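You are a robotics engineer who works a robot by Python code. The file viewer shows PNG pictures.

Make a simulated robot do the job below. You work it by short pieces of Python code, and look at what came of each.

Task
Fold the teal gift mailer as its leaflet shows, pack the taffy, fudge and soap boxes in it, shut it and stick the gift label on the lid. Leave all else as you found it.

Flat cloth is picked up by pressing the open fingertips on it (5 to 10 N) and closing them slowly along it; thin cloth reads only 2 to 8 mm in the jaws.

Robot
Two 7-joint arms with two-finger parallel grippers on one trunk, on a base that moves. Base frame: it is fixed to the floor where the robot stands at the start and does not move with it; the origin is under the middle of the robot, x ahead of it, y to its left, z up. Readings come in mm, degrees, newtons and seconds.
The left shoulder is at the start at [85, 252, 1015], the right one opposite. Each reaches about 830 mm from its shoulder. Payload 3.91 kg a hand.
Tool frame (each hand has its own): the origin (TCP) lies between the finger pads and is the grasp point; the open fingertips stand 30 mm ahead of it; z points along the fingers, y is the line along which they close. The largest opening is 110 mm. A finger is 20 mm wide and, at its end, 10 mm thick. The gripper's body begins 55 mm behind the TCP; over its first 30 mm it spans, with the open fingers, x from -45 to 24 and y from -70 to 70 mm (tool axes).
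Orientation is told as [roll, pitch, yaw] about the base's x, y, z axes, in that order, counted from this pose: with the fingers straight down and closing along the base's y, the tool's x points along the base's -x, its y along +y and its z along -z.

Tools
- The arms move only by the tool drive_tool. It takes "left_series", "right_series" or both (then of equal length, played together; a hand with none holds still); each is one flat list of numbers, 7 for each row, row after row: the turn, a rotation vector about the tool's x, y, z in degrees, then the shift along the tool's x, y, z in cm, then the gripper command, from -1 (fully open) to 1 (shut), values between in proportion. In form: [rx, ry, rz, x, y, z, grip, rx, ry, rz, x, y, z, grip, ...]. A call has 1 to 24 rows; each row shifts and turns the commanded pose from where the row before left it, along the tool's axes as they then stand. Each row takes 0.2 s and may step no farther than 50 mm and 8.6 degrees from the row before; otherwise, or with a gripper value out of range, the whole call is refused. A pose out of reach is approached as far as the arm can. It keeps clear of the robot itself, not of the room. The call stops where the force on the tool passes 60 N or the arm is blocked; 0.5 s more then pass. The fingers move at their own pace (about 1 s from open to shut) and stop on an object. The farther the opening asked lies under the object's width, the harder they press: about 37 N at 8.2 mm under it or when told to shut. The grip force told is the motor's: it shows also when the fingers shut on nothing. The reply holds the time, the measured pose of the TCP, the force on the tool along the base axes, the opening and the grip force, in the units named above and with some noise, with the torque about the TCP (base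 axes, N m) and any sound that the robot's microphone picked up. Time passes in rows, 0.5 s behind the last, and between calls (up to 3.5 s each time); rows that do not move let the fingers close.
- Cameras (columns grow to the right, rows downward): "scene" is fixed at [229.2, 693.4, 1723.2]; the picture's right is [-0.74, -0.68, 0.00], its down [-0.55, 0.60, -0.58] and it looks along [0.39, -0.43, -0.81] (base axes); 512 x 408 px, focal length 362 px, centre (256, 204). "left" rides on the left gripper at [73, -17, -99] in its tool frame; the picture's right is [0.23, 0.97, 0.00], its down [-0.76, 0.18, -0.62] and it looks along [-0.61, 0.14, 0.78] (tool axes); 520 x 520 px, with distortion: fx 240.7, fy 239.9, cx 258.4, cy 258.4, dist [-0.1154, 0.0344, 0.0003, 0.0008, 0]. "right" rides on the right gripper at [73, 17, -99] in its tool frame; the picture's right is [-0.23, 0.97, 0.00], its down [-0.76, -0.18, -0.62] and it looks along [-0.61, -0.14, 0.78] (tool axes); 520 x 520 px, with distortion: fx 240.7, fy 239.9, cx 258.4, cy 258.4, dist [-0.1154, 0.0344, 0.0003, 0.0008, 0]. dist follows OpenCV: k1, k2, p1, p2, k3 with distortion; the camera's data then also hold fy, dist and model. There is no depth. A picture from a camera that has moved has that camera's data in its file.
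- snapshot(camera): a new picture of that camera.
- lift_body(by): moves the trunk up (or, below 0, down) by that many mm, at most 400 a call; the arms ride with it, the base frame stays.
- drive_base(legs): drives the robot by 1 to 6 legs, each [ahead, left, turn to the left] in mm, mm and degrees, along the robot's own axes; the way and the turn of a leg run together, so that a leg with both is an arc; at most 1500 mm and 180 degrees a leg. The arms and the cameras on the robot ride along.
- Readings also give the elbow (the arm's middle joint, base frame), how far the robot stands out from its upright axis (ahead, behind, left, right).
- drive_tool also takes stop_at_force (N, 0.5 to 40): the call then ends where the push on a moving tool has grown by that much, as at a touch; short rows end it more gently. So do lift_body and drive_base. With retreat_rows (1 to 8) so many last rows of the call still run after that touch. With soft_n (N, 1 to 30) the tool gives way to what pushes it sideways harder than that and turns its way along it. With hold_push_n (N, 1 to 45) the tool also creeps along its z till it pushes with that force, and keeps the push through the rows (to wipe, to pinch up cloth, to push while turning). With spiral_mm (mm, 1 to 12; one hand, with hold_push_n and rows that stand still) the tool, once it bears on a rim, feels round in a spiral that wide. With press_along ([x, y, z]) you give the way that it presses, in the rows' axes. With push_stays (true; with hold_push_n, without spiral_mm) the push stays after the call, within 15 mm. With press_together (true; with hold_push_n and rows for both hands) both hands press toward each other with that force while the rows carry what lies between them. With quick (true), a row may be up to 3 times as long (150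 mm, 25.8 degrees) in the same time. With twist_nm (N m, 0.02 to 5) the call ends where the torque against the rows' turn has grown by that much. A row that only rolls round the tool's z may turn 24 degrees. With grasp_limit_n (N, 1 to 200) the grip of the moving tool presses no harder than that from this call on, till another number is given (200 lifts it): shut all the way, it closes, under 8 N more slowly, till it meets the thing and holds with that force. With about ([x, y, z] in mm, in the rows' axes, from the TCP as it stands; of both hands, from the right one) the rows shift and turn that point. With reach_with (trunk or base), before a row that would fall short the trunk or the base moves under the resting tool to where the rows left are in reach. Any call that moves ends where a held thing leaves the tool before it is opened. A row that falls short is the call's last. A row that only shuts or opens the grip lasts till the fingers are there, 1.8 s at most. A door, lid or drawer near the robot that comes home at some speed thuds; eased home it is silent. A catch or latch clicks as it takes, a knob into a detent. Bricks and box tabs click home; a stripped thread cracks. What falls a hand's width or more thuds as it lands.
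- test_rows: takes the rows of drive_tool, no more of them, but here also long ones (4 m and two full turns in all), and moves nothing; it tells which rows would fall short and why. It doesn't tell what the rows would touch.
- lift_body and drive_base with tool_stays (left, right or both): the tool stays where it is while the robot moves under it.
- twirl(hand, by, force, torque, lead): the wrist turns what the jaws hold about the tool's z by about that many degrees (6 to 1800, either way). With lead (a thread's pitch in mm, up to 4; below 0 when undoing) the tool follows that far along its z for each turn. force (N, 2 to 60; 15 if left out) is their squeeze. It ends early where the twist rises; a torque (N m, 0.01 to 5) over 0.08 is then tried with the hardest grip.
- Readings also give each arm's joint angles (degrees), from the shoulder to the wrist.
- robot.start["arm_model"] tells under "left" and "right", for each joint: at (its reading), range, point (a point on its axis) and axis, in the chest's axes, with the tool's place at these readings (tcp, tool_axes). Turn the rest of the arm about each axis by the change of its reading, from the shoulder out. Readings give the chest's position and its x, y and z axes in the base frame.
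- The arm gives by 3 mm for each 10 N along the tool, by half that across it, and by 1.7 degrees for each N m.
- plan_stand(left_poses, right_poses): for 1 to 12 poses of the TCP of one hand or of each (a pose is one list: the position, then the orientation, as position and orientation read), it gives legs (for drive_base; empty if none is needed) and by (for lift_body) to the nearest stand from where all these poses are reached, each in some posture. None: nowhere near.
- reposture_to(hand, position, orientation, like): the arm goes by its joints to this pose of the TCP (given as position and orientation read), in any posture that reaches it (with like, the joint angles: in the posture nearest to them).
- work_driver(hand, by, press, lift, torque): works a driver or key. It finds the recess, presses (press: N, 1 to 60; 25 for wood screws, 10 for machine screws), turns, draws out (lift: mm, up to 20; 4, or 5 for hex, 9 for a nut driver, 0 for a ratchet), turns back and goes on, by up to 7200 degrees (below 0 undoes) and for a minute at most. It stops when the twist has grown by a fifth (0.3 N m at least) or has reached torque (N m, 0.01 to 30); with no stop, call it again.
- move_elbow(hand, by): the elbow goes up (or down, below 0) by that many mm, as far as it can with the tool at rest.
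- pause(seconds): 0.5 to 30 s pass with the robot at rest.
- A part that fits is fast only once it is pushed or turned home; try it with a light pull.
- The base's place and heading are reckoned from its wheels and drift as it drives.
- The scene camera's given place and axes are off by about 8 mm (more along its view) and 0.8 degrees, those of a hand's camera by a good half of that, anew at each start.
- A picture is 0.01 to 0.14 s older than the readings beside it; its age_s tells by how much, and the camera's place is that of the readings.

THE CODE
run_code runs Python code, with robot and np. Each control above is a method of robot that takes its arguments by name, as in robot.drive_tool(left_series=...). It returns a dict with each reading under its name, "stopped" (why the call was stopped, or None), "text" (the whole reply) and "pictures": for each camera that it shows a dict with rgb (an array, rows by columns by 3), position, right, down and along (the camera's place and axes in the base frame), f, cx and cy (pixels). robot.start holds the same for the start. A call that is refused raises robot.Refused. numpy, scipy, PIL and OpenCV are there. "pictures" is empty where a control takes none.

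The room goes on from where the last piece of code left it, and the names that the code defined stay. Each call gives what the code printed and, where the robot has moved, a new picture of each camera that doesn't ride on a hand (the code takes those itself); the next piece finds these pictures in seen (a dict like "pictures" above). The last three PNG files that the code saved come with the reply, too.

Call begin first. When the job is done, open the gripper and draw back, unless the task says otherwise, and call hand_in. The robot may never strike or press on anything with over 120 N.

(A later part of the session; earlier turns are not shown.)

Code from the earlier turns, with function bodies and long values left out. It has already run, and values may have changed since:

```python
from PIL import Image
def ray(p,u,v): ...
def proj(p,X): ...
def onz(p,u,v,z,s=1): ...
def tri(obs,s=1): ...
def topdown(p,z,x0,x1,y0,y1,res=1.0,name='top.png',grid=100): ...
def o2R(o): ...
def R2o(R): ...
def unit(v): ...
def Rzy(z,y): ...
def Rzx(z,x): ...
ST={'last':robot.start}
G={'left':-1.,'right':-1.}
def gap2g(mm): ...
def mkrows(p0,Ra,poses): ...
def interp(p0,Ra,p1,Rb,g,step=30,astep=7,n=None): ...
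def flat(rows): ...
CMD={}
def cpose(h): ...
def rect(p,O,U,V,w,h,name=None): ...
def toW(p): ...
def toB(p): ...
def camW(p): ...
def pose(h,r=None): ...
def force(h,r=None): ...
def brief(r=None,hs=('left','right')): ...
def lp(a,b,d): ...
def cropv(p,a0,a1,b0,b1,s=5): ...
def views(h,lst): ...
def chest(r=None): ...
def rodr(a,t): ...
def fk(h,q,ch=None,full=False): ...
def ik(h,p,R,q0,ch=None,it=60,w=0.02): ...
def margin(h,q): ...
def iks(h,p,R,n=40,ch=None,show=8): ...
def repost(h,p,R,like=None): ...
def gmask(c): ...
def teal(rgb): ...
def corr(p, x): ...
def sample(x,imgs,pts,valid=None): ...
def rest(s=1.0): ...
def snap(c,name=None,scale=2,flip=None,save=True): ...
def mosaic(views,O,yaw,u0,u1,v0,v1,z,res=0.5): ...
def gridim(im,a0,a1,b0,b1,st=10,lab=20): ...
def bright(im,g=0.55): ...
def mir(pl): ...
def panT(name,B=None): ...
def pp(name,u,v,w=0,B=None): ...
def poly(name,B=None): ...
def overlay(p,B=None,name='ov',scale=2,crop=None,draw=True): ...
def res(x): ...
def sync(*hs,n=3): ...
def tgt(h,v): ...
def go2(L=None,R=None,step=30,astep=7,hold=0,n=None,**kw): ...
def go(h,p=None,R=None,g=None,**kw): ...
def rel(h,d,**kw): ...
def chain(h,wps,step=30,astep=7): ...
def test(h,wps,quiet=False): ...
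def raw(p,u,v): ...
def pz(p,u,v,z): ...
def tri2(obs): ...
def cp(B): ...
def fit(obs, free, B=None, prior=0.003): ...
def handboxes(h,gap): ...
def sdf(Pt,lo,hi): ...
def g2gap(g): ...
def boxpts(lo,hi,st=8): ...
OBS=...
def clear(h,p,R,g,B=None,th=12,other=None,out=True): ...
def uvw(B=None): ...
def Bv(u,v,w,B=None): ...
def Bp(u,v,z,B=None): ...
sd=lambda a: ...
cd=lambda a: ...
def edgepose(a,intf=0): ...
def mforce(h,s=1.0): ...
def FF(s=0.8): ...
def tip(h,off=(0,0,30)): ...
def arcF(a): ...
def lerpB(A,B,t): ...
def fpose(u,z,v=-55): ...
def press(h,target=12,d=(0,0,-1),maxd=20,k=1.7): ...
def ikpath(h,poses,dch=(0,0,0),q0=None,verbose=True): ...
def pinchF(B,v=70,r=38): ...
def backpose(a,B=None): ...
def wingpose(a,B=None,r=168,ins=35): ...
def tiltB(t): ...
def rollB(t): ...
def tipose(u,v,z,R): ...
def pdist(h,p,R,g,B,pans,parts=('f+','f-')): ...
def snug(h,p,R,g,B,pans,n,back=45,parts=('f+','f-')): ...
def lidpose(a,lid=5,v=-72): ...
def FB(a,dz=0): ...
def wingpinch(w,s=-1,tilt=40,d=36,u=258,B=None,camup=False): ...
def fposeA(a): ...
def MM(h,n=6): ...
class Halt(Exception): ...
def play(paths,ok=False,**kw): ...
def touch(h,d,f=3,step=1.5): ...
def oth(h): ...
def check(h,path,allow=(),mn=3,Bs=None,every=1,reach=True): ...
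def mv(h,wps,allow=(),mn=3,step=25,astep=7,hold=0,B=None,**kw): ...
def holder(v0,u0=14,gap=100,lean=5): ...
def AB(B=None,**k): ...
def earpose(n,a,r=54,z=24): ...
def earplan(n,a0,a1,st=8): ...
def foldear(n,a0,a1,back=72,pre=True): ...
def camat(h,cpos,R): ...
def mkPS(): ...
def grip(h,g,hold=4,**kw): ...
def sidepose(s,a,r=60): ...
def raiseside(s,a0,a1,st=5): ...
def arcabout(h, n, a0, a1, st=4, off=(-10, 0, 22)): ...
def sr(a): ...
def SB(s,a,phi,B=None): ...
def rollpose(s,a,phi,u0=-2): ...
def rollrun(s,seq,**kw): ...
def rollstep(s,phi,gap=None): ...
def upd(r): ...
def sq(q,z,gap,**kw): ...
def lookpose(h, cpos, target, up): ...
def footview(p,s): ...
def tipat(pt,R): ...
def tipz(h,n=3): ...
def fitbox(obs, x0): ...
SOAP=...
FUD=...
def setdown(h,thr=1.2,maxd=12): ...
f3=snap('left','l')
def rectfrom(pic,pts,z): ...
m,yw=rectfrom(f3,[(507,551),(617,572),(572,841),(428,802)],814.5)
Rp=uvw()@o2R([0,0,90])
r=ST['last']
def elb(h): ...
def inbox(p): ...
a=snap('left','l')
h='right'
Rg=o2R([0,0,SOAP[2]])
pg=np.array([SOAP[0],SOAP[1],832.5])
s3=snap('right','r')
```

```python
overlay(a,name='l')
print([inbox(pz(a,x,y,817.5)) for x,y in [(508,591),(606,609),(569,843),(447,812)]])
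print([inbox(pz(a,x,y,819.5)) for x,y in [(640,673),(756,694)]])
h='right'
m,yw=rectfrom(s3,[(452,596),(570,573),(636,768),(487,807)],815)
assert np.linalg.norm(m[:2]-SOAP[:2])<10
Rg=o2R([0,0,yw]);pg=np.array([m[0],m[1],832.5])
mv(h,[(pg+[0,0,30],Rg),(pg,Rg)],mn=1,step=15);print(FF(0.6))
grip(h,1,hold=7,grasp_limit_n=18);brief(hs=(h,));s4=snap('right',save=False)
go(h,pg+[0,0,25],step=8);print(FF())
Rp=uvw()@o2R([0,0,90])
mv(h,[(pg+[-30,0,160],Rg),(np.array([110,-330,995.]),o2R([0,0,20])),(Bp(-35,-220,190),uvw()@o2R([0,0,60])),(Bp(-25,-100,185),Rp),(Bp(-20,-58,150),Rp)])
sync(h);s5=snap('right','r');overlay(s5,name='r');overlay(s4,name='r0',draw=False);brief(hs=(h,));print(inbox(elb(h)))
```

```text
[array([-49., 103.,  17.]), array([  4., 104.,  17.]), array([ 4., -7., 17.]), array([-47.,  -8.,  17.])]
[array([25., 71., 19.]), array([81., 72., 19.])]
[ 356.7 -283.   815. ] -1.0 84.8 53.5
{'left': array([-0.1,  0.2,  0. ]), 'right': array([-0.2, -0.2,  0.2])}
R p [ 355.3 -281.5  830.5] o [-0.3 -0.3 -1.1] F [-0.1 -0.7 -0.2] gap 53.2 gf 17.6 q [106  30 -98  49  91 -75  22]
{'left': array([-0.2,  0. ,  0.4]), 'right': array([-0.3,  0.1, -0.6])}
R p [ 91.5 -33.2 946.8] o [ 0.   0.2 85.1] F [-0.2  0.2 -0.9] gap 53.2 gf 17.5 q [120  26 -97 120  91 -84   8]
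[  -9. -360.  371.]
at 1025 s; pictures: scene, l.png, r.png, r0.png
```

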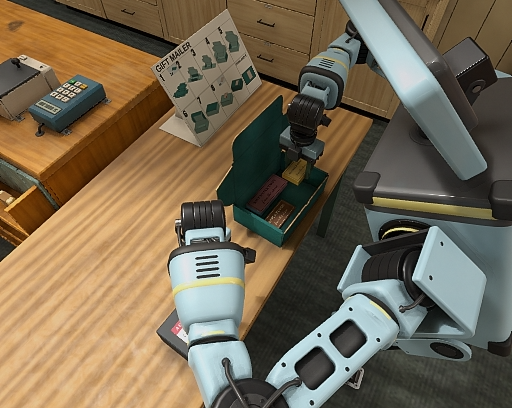

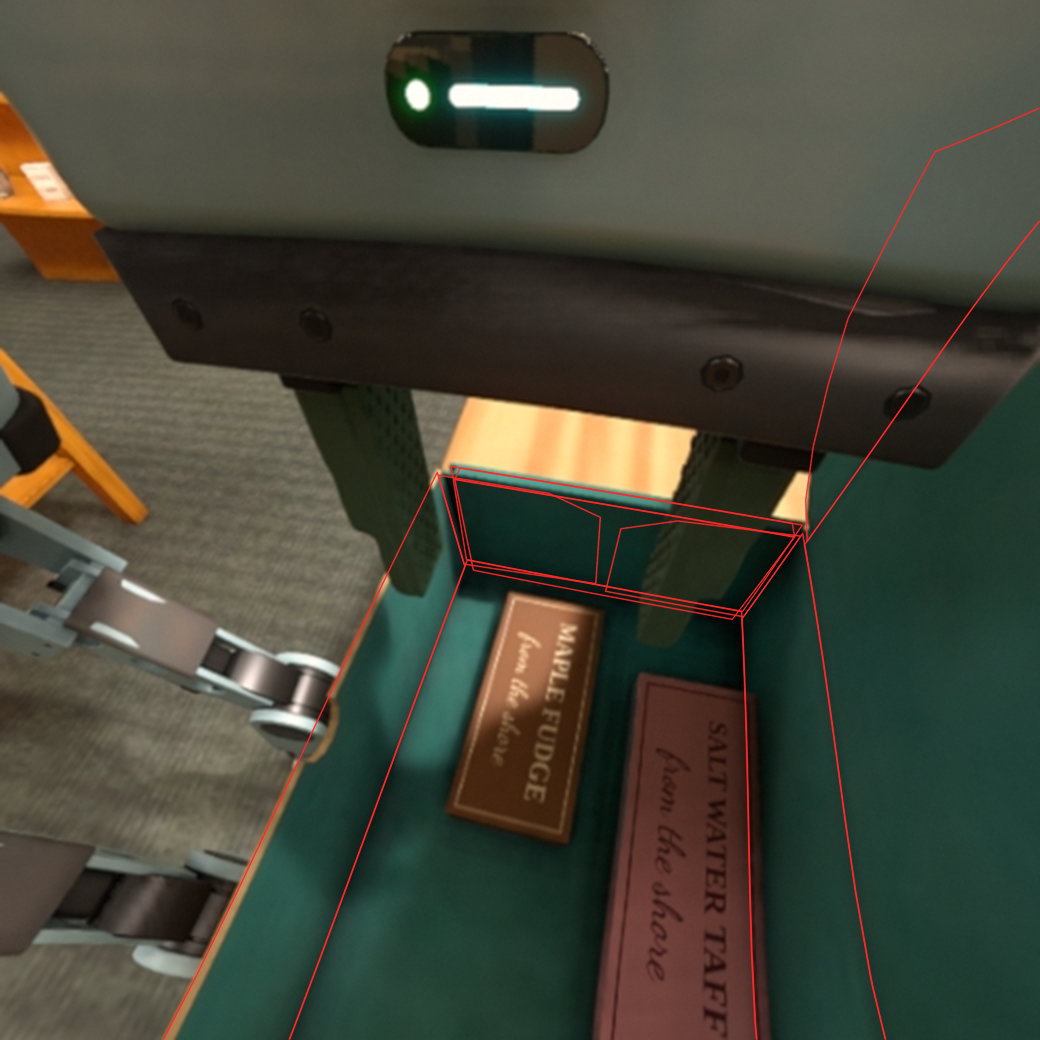

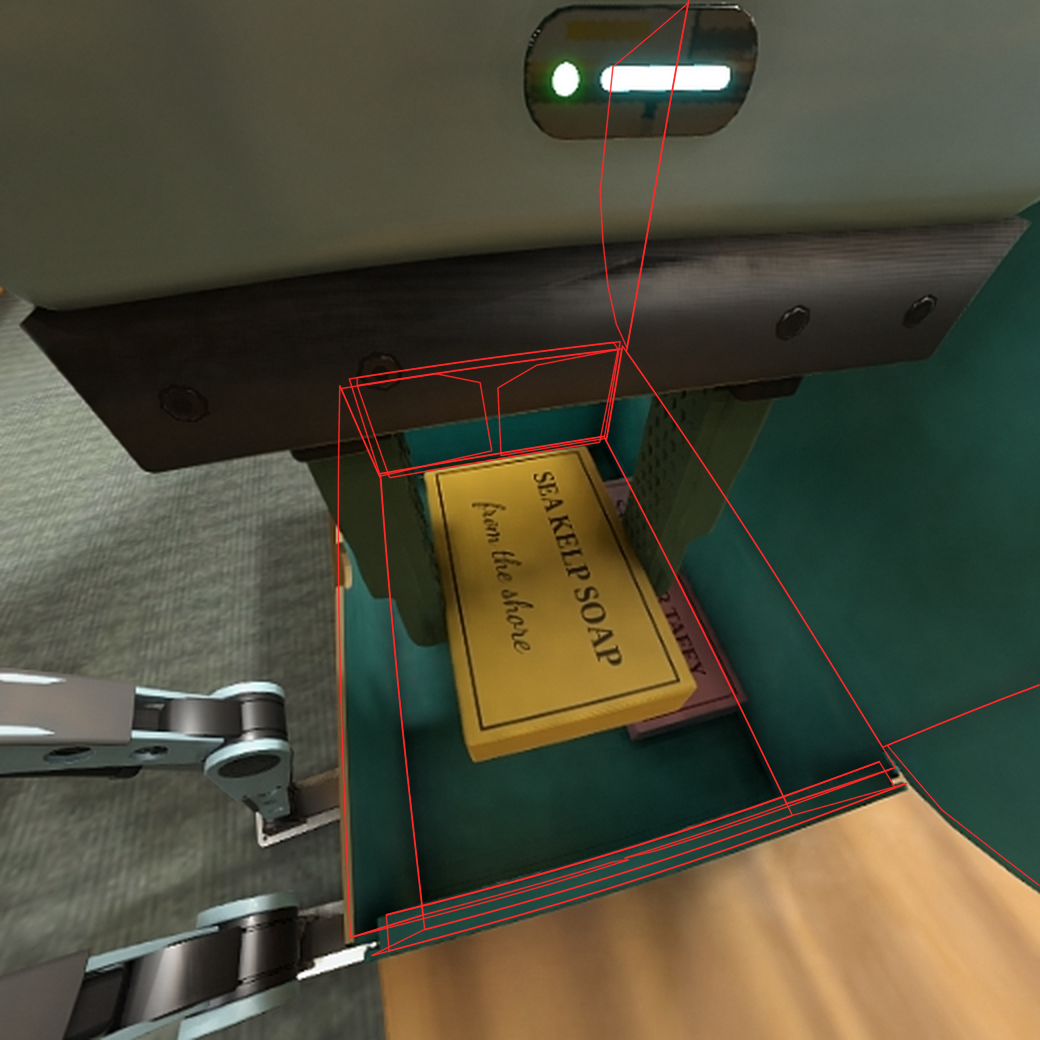

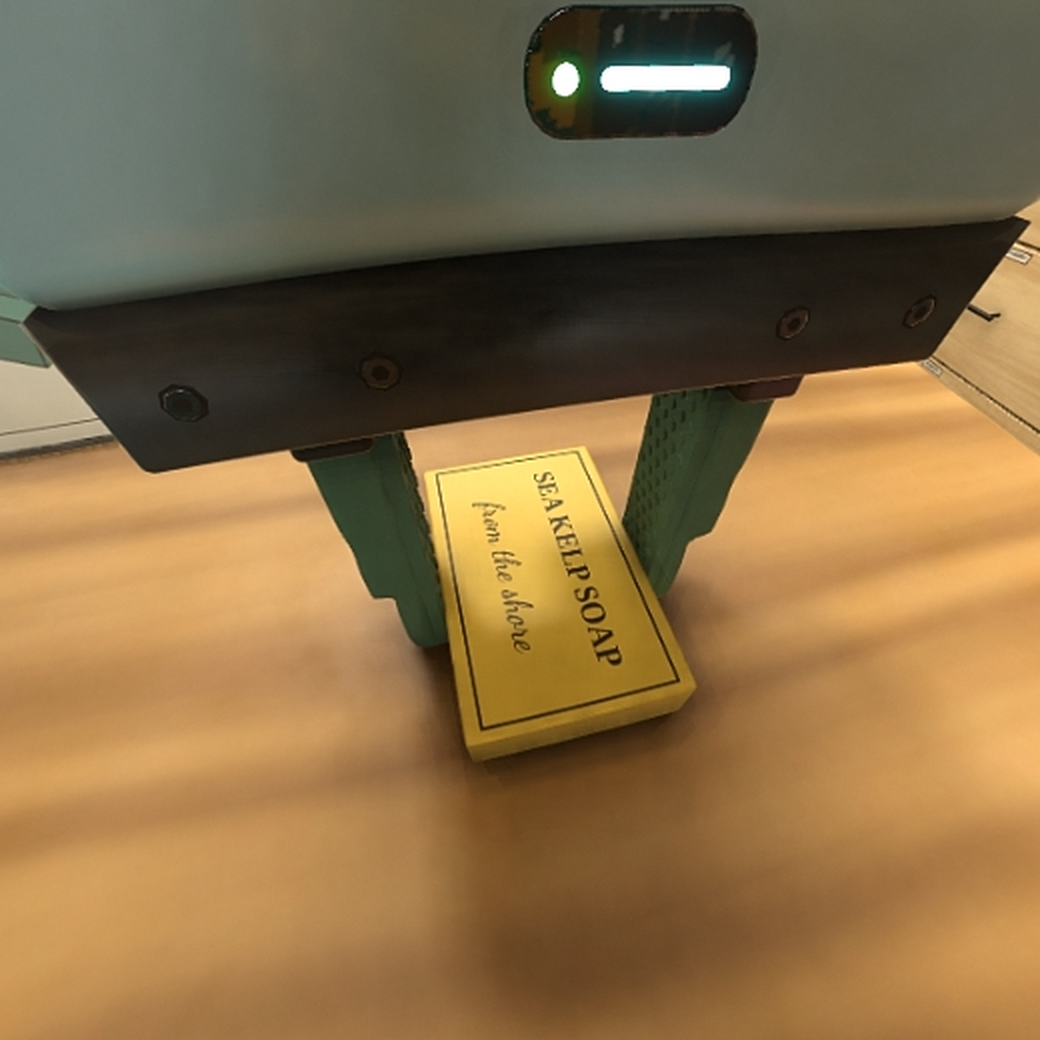

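```python
h='right'
mv(h,[(Bp(-23,-56,100),Rp),(Bp(-23,-56,60),Rp)],step=20);print(FF()[h],inbox(pose(h)[0]))
for z in (52,46,41,37):
    go(h,Bp(-23,-56,z));f=FF(0.6)[h];print(z,f,inbox(pose(h)[0]))
    if f[2]>0.7: break
else: setdown(h)
a=snap('right','r')
```

```text
[-0.   0.1 -0.6] [-24. -57.  61.]
52 [ 0.2 -0.  -0.5] [-22. -56.  54.]
46 [ 0.2  0.1 -0.6] [-23. -57.  47.]
41 [-0.2  0.5 -0.6] [-23. -56.  42.]
37 [ 0.  -0.5 -0.8] [-25. -57.  39.]
set down -0.6099999999999999 [-0.1 -0.1  2. ] [ 88.5 -35.3 834.4]
at 1037 s; pictures: scene, r.png
```

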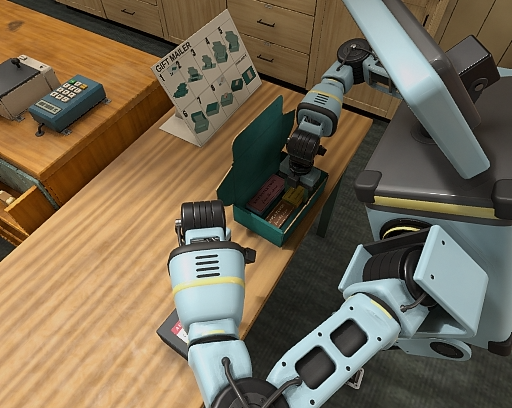

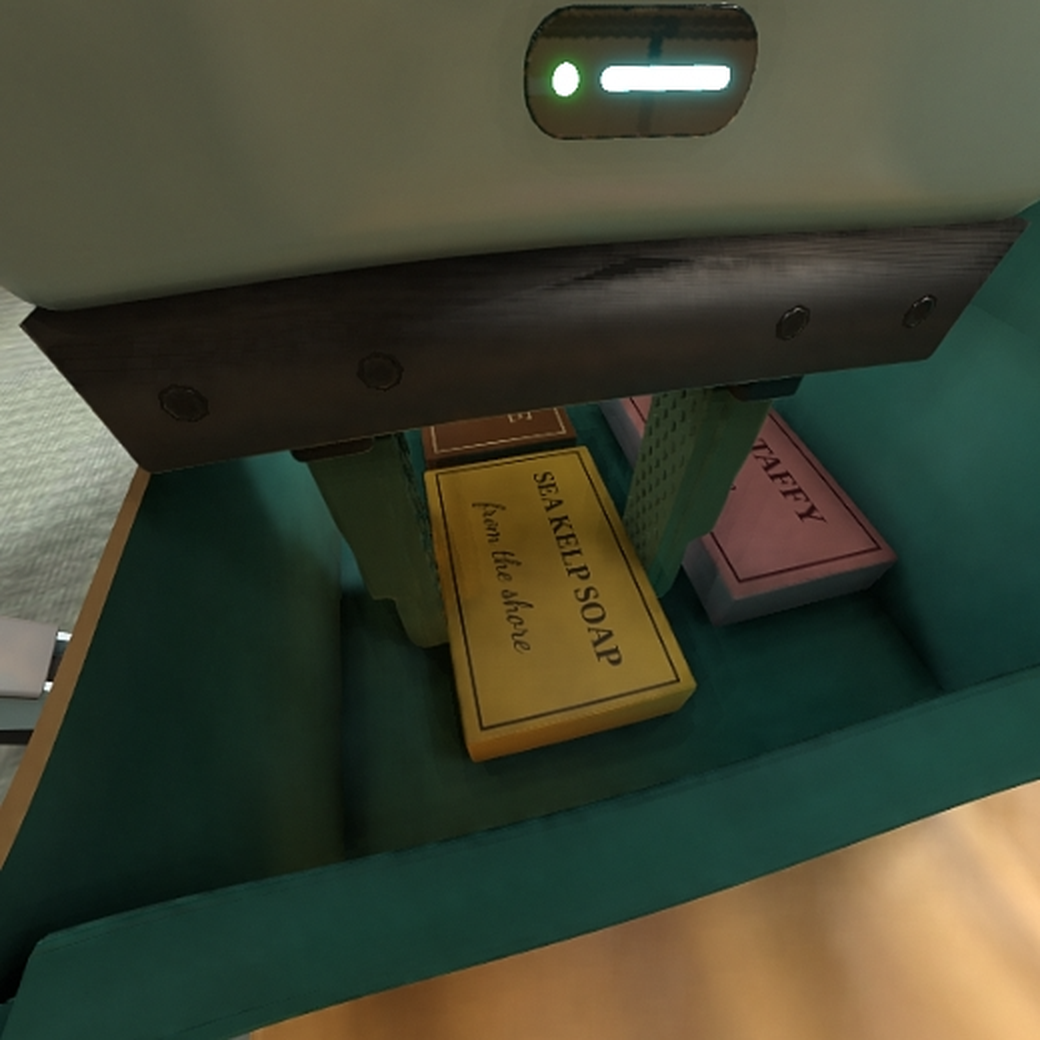

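```python
h='right'
grip(h,gap2g(62),hold=4);print(FF())
mv(h,[(Bp(-23,-56,150),Rp)],mn=0.5,step=20)
grip(h,-1,hold=3,grasp_limit_n=200)
mv(h,[(Bp(-30,-100,190),Rp),(Bp(-40,-130,190),uvw()@o2R([0,-5,0]))])
r=upd(robot.drive_base(legs=[[-165,0,0]],tool_stays='both'));print(r['stopped']);sync();print(chest()[0])
mv(h,[(Bp(-25,0,190),uvw()@o2R([0,-5,0]))])
a=snap('right','r');brief()
```

```text
{'left': array([-0.2, -0.2, -0. ]), 'right': array([ 0.9, -0.5,  3. ])}
None
[-416.    34.4 1157.4]
L p [ 110.   378.5 1009. ] o [ 0.3 -5.2 -0.2] F [ 0.6 -0.7  0.7] gap 61.5 gf 0.0 q [ 139   49 -118   88  103  -78   34]
R p [ 91.4  21.4 990.2] o [ 0.2 -5.  -4.6] F [ 0.1 -0.5  0.4] gap 109.9 gf 0.0 q [123  11 -96  79  93 -86  73]
at 1053 s; pictures: scene, r.png
```

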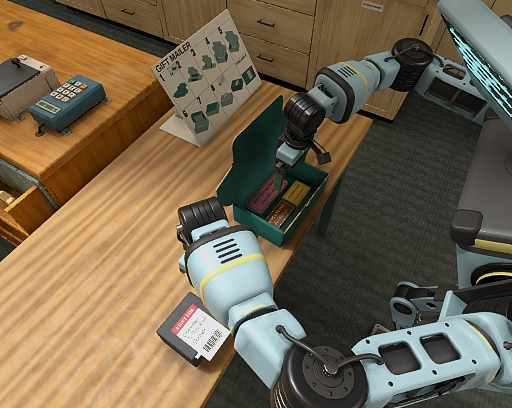

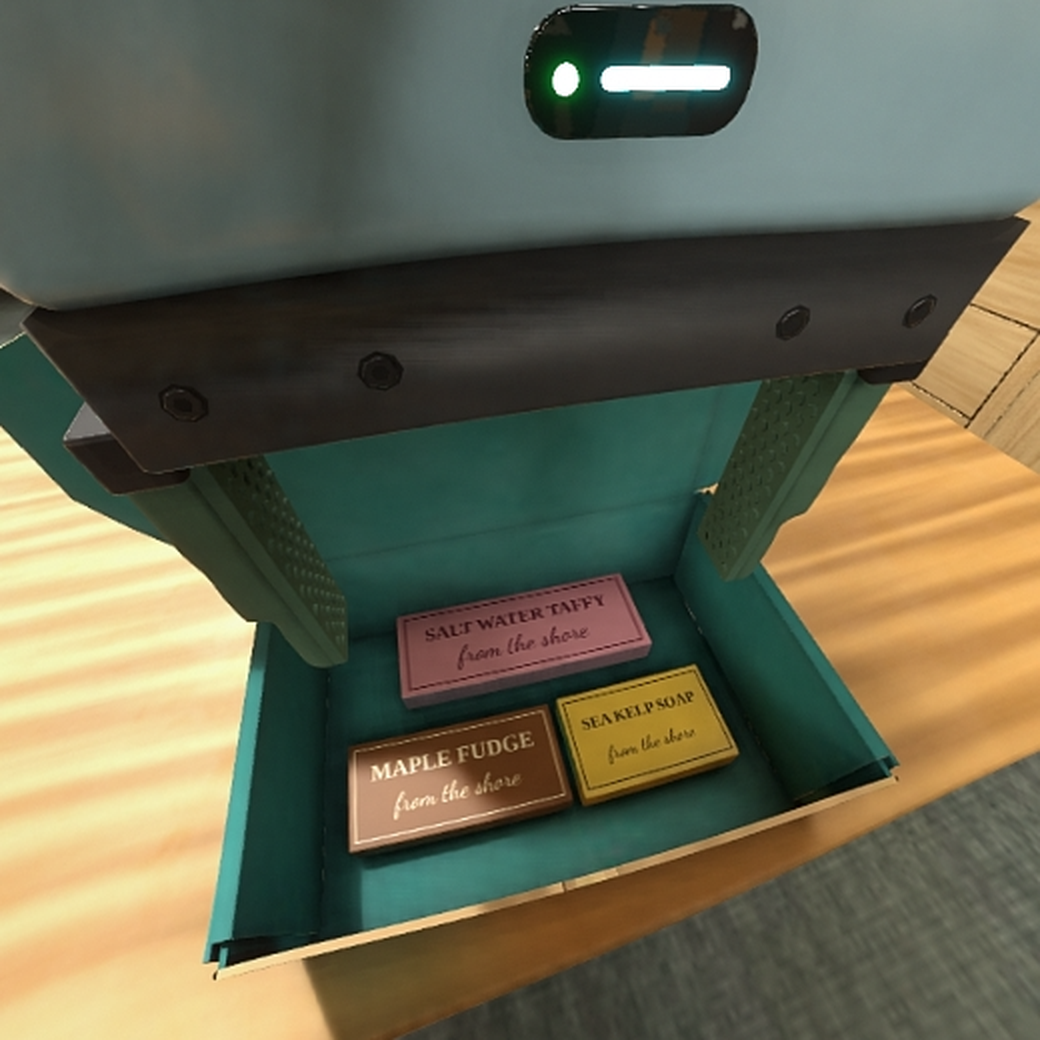

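```python
BOX=fit([(a,'F',-160.5,123.5,213,978,0),(a,'F',-160.5,-123.5,898,776,0),(a,'SL',-82.5,207,203,962,-1.5),(a,'SR',-82.5,-207,899,764,-1.5),(a,'SR',82.5,-207,713,491,-1.5),(a,'wL',230,187,77,502,0),(a,'floor',82,-119,674,576,1.5)],['x','y','yaw','F','lid'])
overlay(a,name='r')
def wallpress(s,u=-40,lean=35,z=83,B=None):
    R=uvw(B)@Rzx([0,-s*sd(lean),-cd(lean)],[-1,0,0])
    # lowest fingertip edge (outer finger) rests on the spine
    return Bp(u,s*124.5,z,B)-R@np.array([0,s*10,30.]),R
for s,h in((-1,'right'),(1,'left')):
  for tilt in(15,30,45):
    for cu in(False,True):
        ws=[0,30,60,90,110,132];wn='wR' if s<0 else 'wL'
        wps=[wingpinch(w,s,tilt,36,258,camup=cu) for w in ws]
        rows=mkrows(*CMD[h],[(p,R,G[h]) for p,R in wps]);t=robot.test_rows(**{h+'_series':flat(rows)})['text']
        cl={}
        for w,(p,R) in zip(ws,wps):
            cl.update({k:v for k,v in clear(h,p,R,gap2g(3),AB(**{wn:w}),out=False,other=(*wallpress(-s),1)).items() if not k.endswith(wn) or k[0]!='f'})
        print(h,tilt,cu,t[:150],cl)
```

```text
{'x': 112.2, 'y': 18.3, 'yaw': -5.1, 'F': 86.3, 'lid': 1.1} res [-3.7  1.   1.1 -3.2  0.4 -0.2 -1.2 -0.9  0.8  0.6  2.9  1.7  2.   2.2]
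right 15 False every row is in reach {'wrist/other body': 21.0, 'wrist/other cam': 20.8}
right 15 True right hand would fall short: row 4, 5, 6 (row 4: the arm would meet the robot's body; short by 15.0 mm and 14.0 degrees; another posture of the arm re {'wrist/other body': 21.0, 'wrist/other cam': 20.8}
right 30 False every row is in reach {}
right 30 True right hand would fall short: row 4, 5, 6 (row 4: the arm would meet the robot's body; short by 13.0 mm and 13.0 degrees; another posture of the arm re {}
right 45 False every row is in reach {'body/tuck': 0.6}
right 45 True right hand would fall short: row 4, 5, 6 (row 4: the arm would meet the robot's body; short by 13.0 mm and 12.0 degrees; another posture of the arm re {'body/tuck': 10.6}
left 15 False every row is in reach {'wrist/other body': 21.0, 'wrist/other cam': 20.8}
left 15 True left hand would fall short: row 4, 5, 6 (row 4: the arm would meet the robot's body; short by 8.0 mm and 8.0 degrees; the last pose is in reach with t {'wrist/other body': 21.0, 'wrist/other cam': 20.8}
left 30 False left hand would fall short: row 5, 6 (row 5: the arm would meet the other arm; short by 9.0 mm and 8.0 degrees; the last pose is in reach with the tru {}
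left 30 True left hand would fall short: row 4, 5, 6 (row 4: the arm would meet the robot's body; short by 10.0 mm and 8.0 degrees; the last pose is in reach with  {}
left 45 False left hand would fall short: row 5, 6 (row 5: the arm would meet the other arm; short by 6.0 mm and 7.0 degrees; the last pose is in reach with the tru {'body/tuck': 0.6}
left 45 True left hand would fall short: row 4, 5, 6 (row 4: the arm would meet the robot's body; short by 9.0 mm and 8.0 degrees; the last pose is in reach with t {'body/tuck': 10.6}
at 1053 s; pictures: scene, r.png
```

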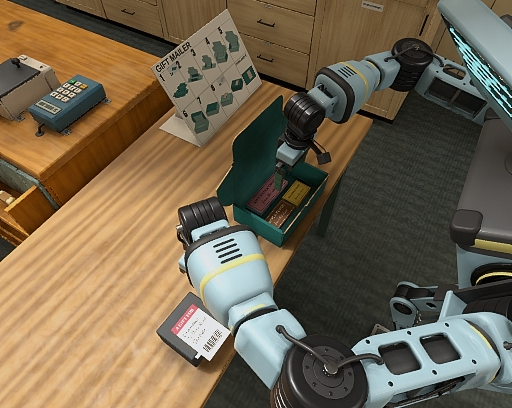

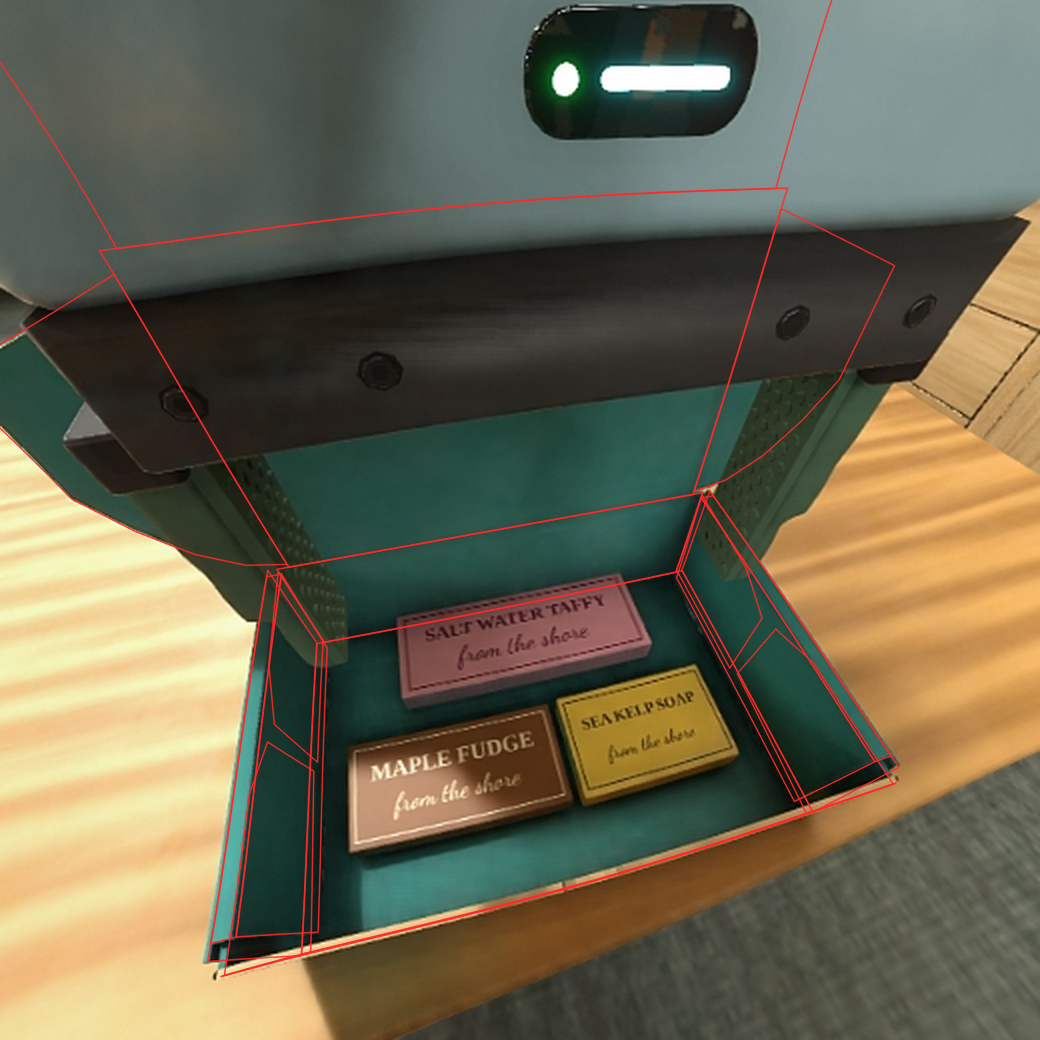

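```python
go2(L=(None,None,gap2g(0.5)),R=(None,None,gap2g(30)),hold=4)
pw,Rw=wallpress(1,-30)
mv('left',[(pw+Bv(0,60,80),Rw),(pw+[0,0,8],Rw)])
h='right';TILT=28
p,R=wingpinch(0,-1,TILT)
mv(h,[(Bp(-40,-200,220),uvw()@o2R([30,-5,0])),(Bp(10,-290,250),R),(p-R[:,2]*70,R)])
sync()
print(press('left',8))
a=snap('right','r');overlay(a,name='r');b=snap('left','l');overlay(b,name='l');brief()
```

```text
(np.float64(7.249999999999999), 13.971764705882354)
L p [ 95.7 154.3 912.5] o [-35.2   0.2  -5.3] F [-1.7  0.9  7.9] gap 0.1 gf 0.3 q [ 117   37 -106   85  124  -54   29]
R p [ 169.9 -229.5 1025. ] o [ -2.4 -61.9  87. ] F [-0.5 -0.3  0.4] gap 30.3 gf 0.0 q [100  46 -65  62 133 -76 -77]
at 1074 s; pictures: scene, r.png, l.png
```

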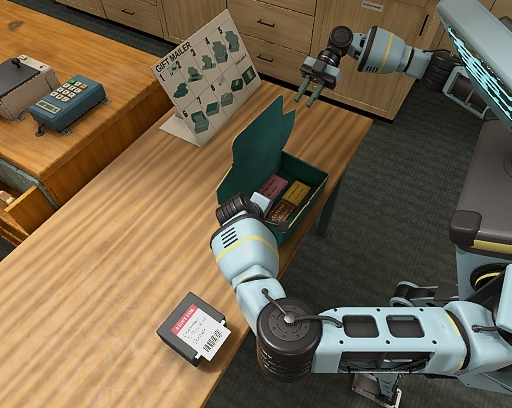

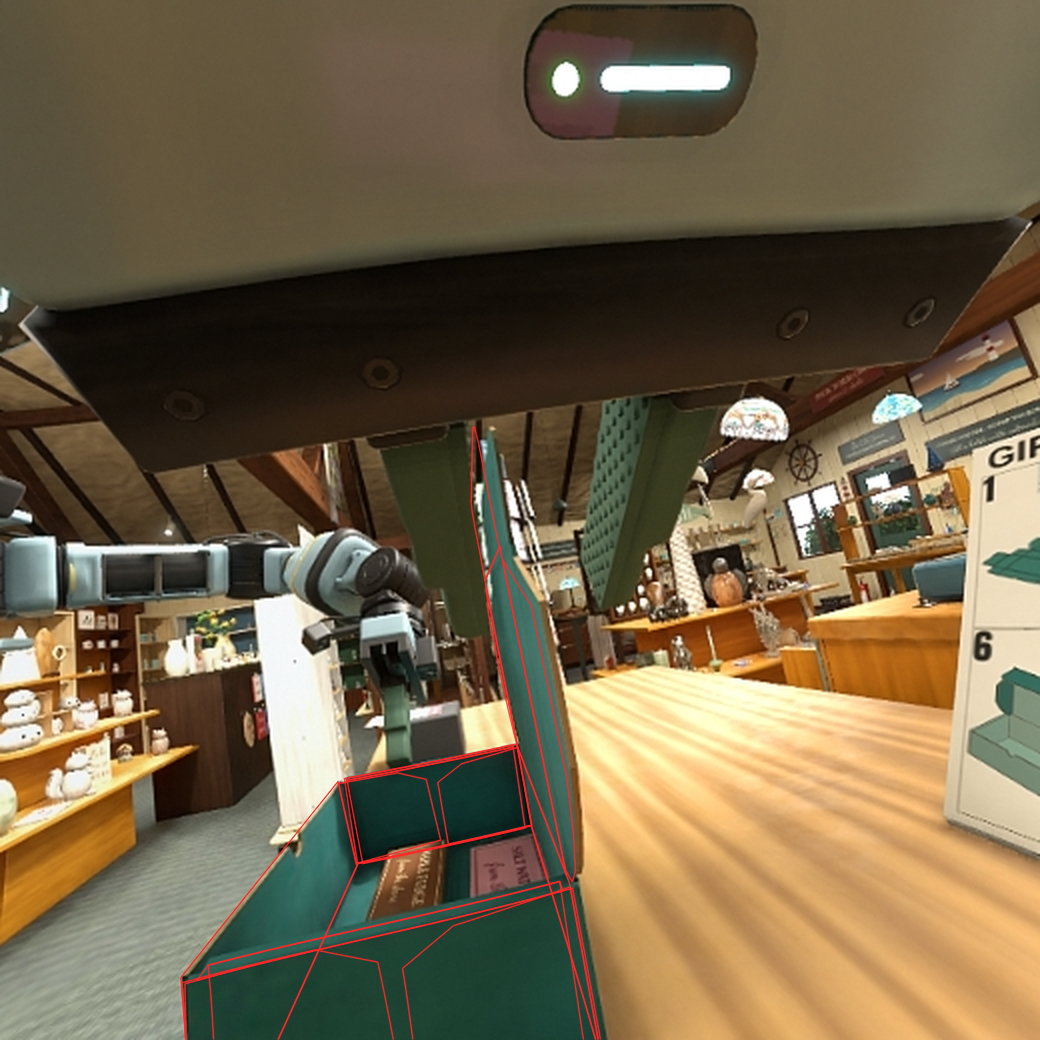

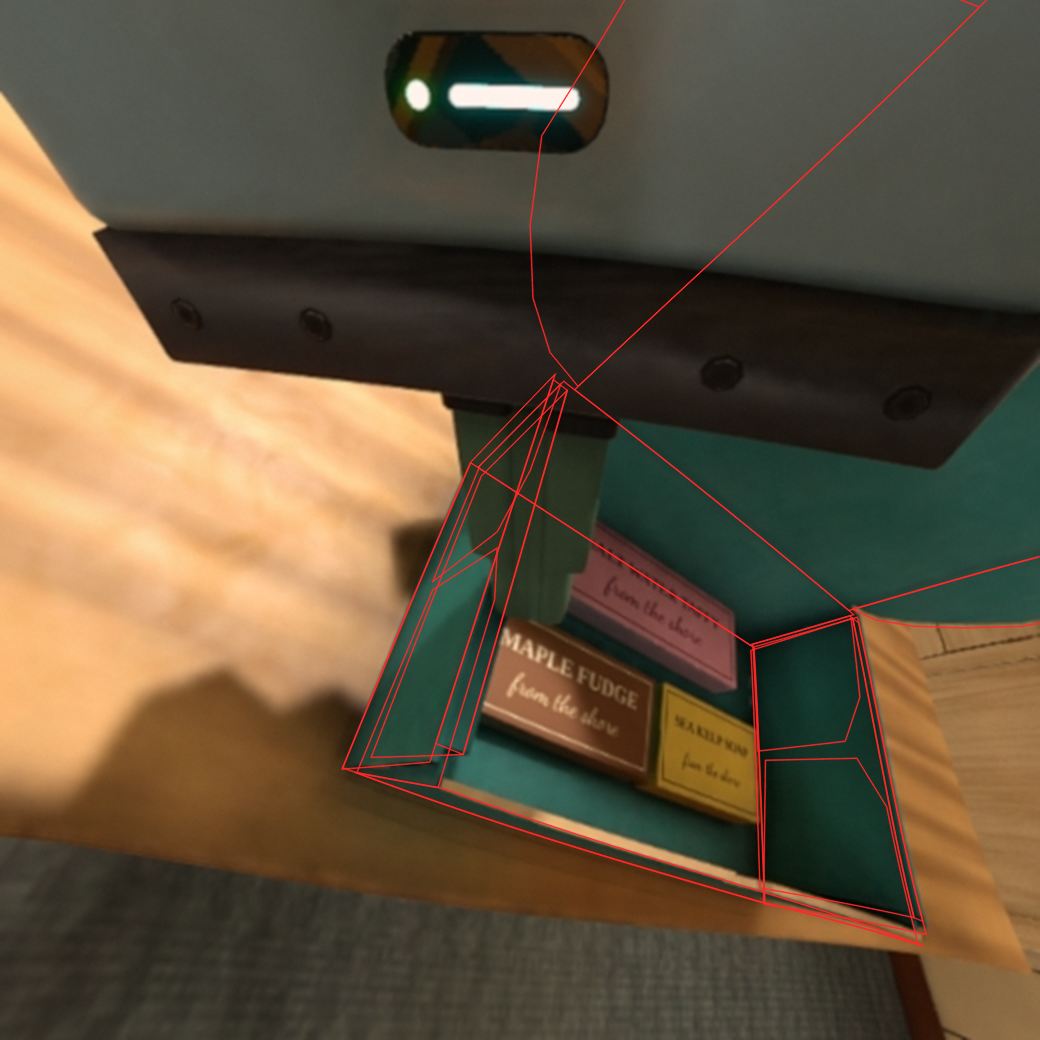

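```python
im=overlay(a,name=None,scale=6,draw=False)[1200:2760,1320:1920];im2=overlay(a,name=None,scale=6)[1200:2760,1320:1920]
Image.fromarray(np.hstack([im,im2])).save('z.png')
```

```text
at 1074 s; pictures: z.png
```

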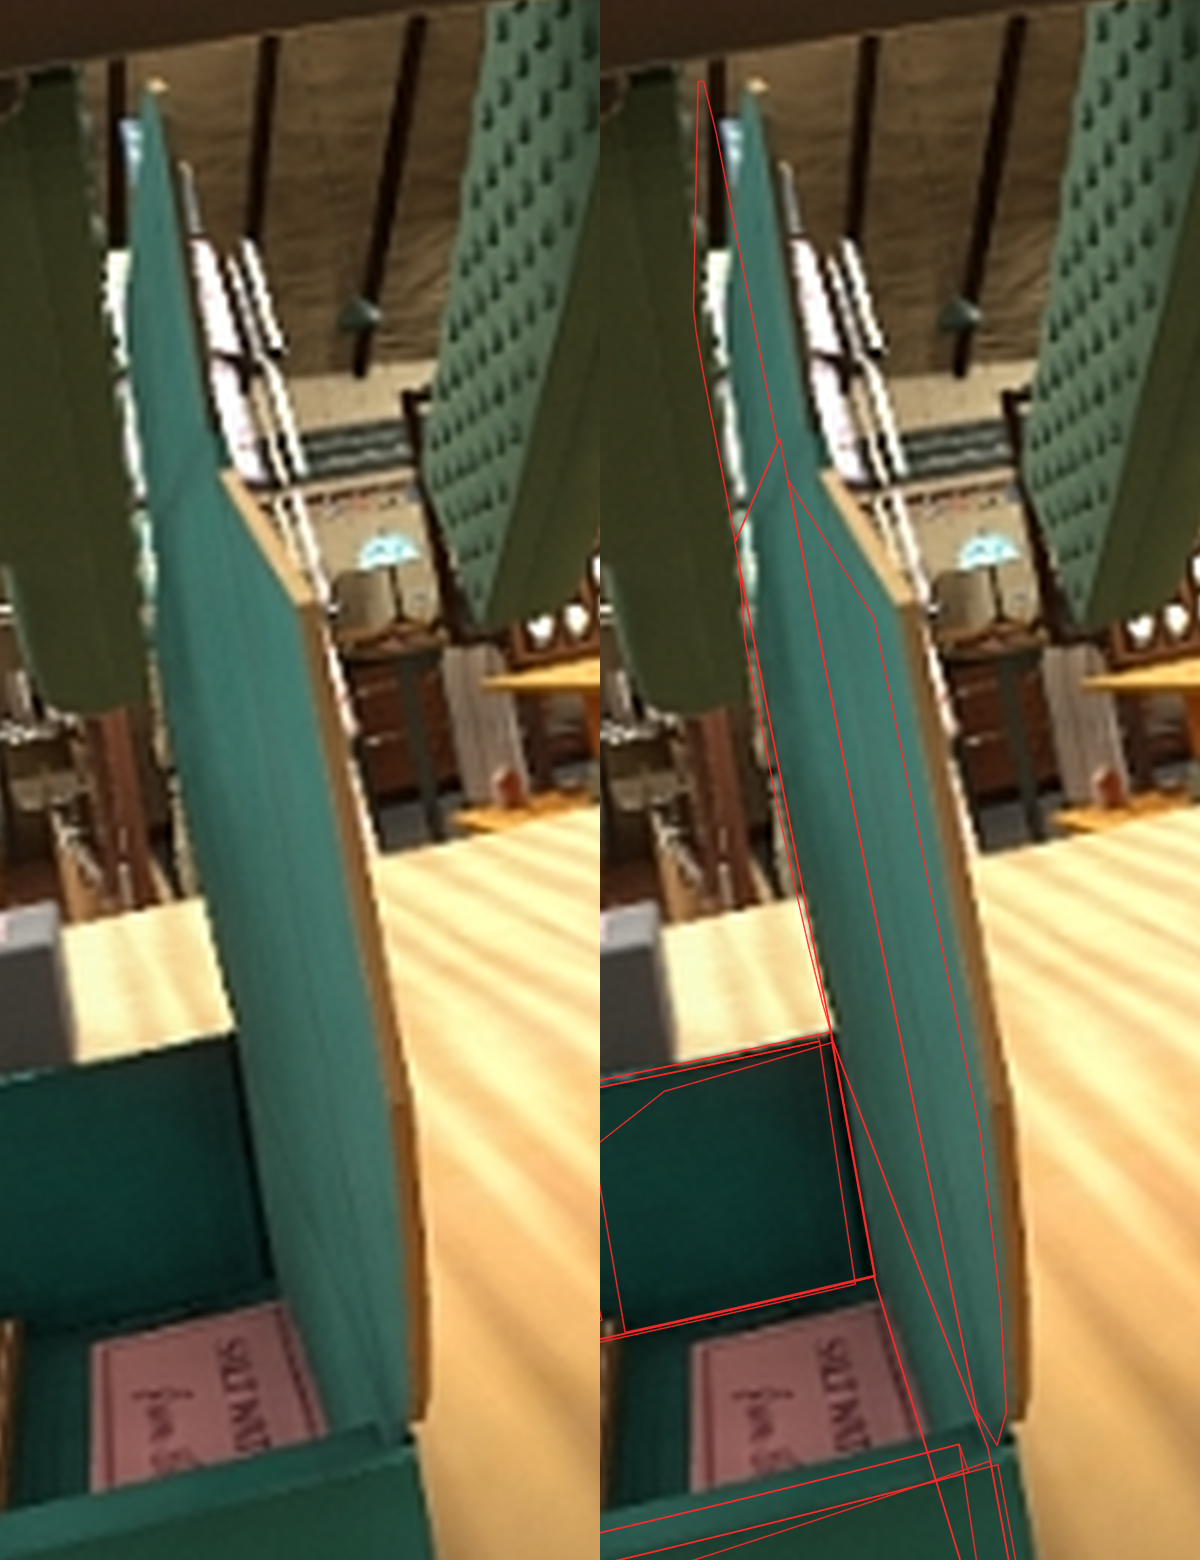

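```python
Z=lambda x,y:((x+1320)/3,(y+1200)/3)
BOX=fit([(a,'wR',289,-187,*Z(311,603),0),(a,'wR',230,-187,*Z(401,1103),0),(a,'wR',314,-117,*Z(229,470),0),(a,'tuck',390,-106,*Z(155,86),0),(a,'SR',82.5,-207,*Z(413,1443),-1.5),(a,'SL',82.5,207,*Z(235,1030),0),(a,'F',-160.5,-123.5,182,977,0),(a,'F',-160.5,123.5,340,782,0),
 (b,'SR',82.5,-207,857,608,0),(b,'SL',-82.5,207,345,767,-1.5),(b,'F',-160.5,-123.5,922,933,0)],['x','y','yaw','F','lid','wR','tuck'],prior=0.05)
h='right'
p,R=wingpinch(BOX['a']['wR'],-1,TILT)
mv(h,[(p-R[:,2]*50,R),(p,R)],step=12);print(FF())
grip(h,1,hold=7,grasp_limit_n=20);print(FF(),ST['last'][h+'_finger_gap'])
def wingto(s,w0,w1,st=5,B=None):
    h='left' if s>0 else 'right';n=int(np.ceil(abs(w1-w0)/st))
    pa=[(*wingpinch(w,s,TILT,B=B),G[h]) for w in np.linspace(w0,w1,n+1)[1:]]
    play({h:pa});f=FF(0.6);print(w1,f,MM(h) if 0 else '',ST['last'][h+'_finger_gap']);return f
w=BOX['a']['wR']
for w1 in(15,30,50,70,90):
    f=wingto(-1,w,w1);w=w1
    if np.linalg.norm(f[h])>10: break
a=snap('right','r');overlay(a,AB(wR=w),name='r');b=snap('left','l');overlay(b,AB(wR=w),name='l');brief()
```

```text
{'x': 109.8, 'y': 32.4, 'yaw': -4.0, 'F': 85.7, 'lid': -2.5, 'wR': -0.7, 'tuck': 1.5} res [ -1.5  -0.9   2.1   3.5   0.6  -1.8  -0.3  -2.9   7.2   4.    4.6   1.3  -5.4  10.4   3.    2.    5.7  -0.3 -11.5  -0.2   5.6  -7.2]
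{'left': array([-0.9,  0.2,  7.5]), 'right': array([ 0. ,  0.4, -0. ])}
{'left': array([-0.9,  1. ,  7.1]), 'right': array([ 1.5, -1.8, -0.5])} 2.5
15 {'left': array([-1.7,  1.9,  7.1]), 'right': array([ 2.4, -3.1,  0.3])}  2.5
30 {'left': array([-1.6,  3.5,  7.8]), 'right': array([ 2.6, -5.5,  0.6])}  2.5
50 {'left': array([-2.6,  6. ,  7.5]), 'right': array([ 3.8, -9.2,  2.7])}  2.5
L p [ 94.8 155.4 913.1] o [-34.8   0.4  -5.3] F [-1.3  5.7  7.7] gap 0.1 gf 0.6 q [ 116   37 -106   85  124  -54   28]
R p [ 138.8 -130.7  996.8] o [  1.9 -60.9  33.4] F [ 1.9 -9.5  2.4] gap 2.5 gf 19.9 q [102  54 -84 112  45 -35  43]
at 1086 s; pictures: scene, r.png, l.png
```

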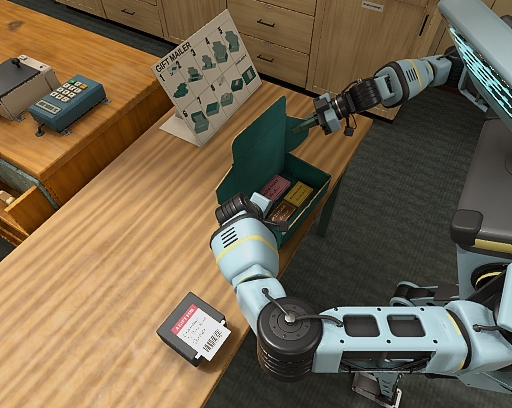

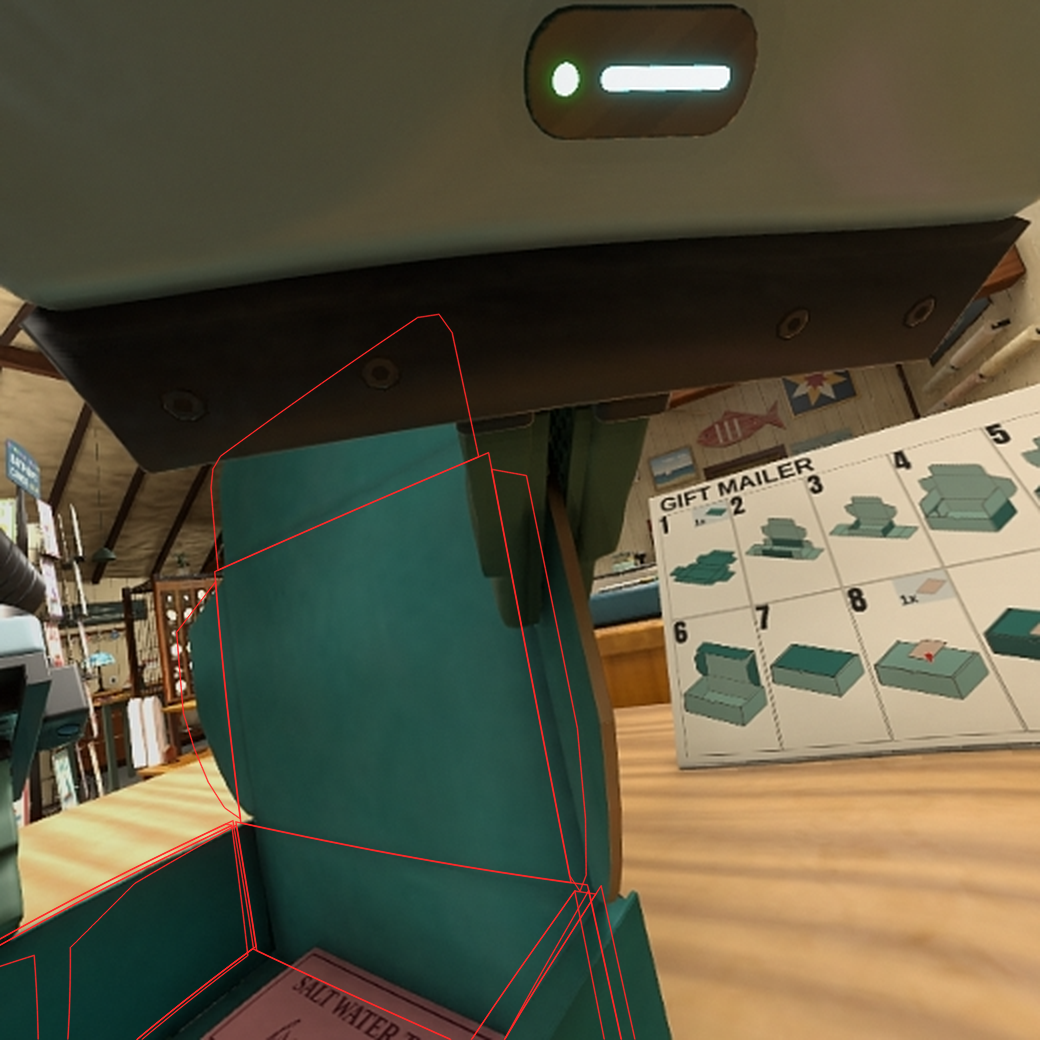

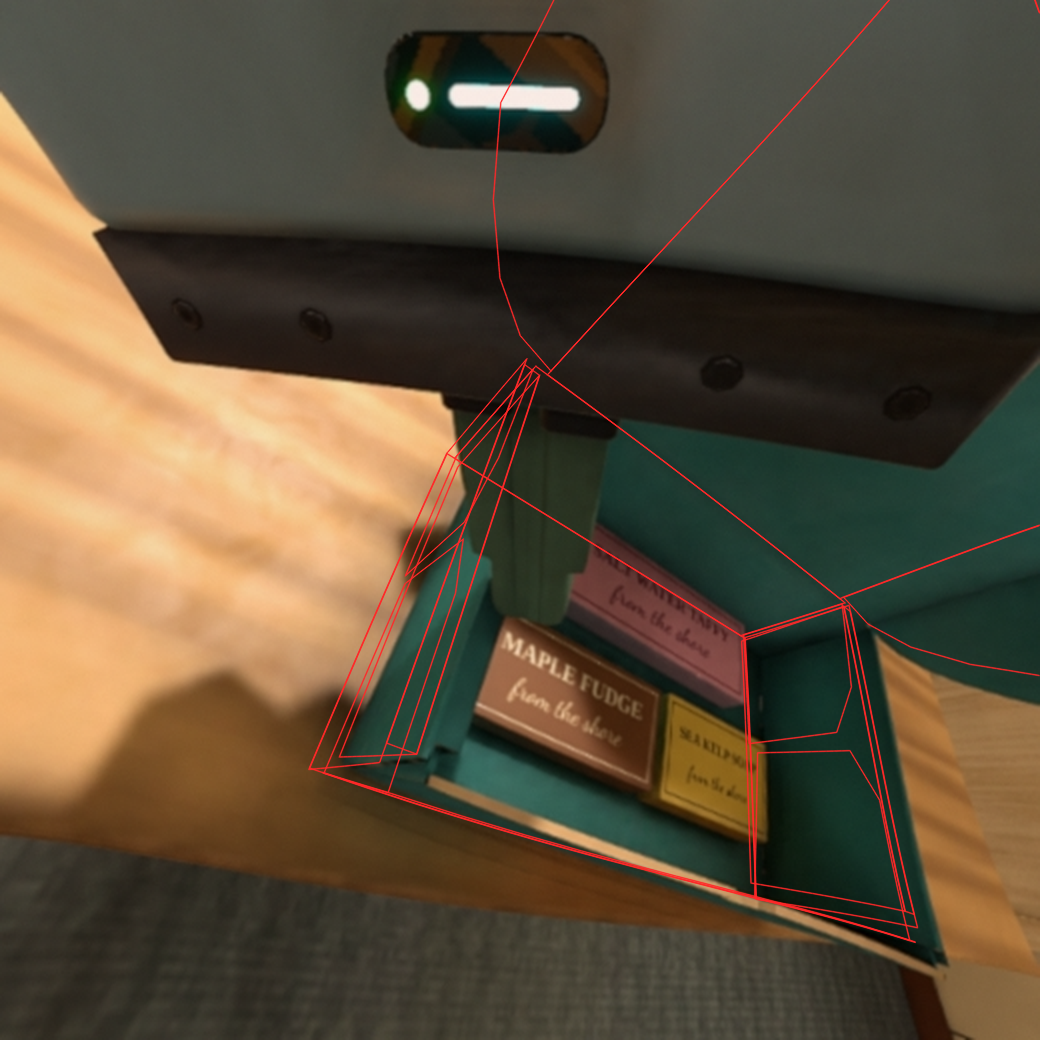

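```python
h='right'
def ease(h,n=4,k=1.3,thr=1.3,mask=(1,1,1)):
    for i in range(n):
        f=FF(0.6)[h]*np.array(mask)
        if np.linalg.norm(f)<thr: break
        rel(h,np.clip(uvw()@f/k,-4,4),n=2)
    return FF(0.6)
print(ease(h))
a=snap('right','r');b=snap('left','l');brief()
```

```text
{'left': array([-0.6,  2.3,  6.8]), 'right': array([-1.1, -0.6,  3.2])}
L p [ 95.2 154.8 912.2] o [-35.1   0.2  -5.2] F [-1.1  2.2  7.5] gap 0.1 gf 0.2 q [ 116   37 -106   85  124  -54   28]
R p [ 140.6 -135.6  992.7] o [  3.7 -60.2  32.8] F [-1.5  0.4  2.8] gap 2.4 gf 19.4 q [103  55 -85 111  50 -33  39]
at 1092 s; pictures: scene, r.png, l.png
```

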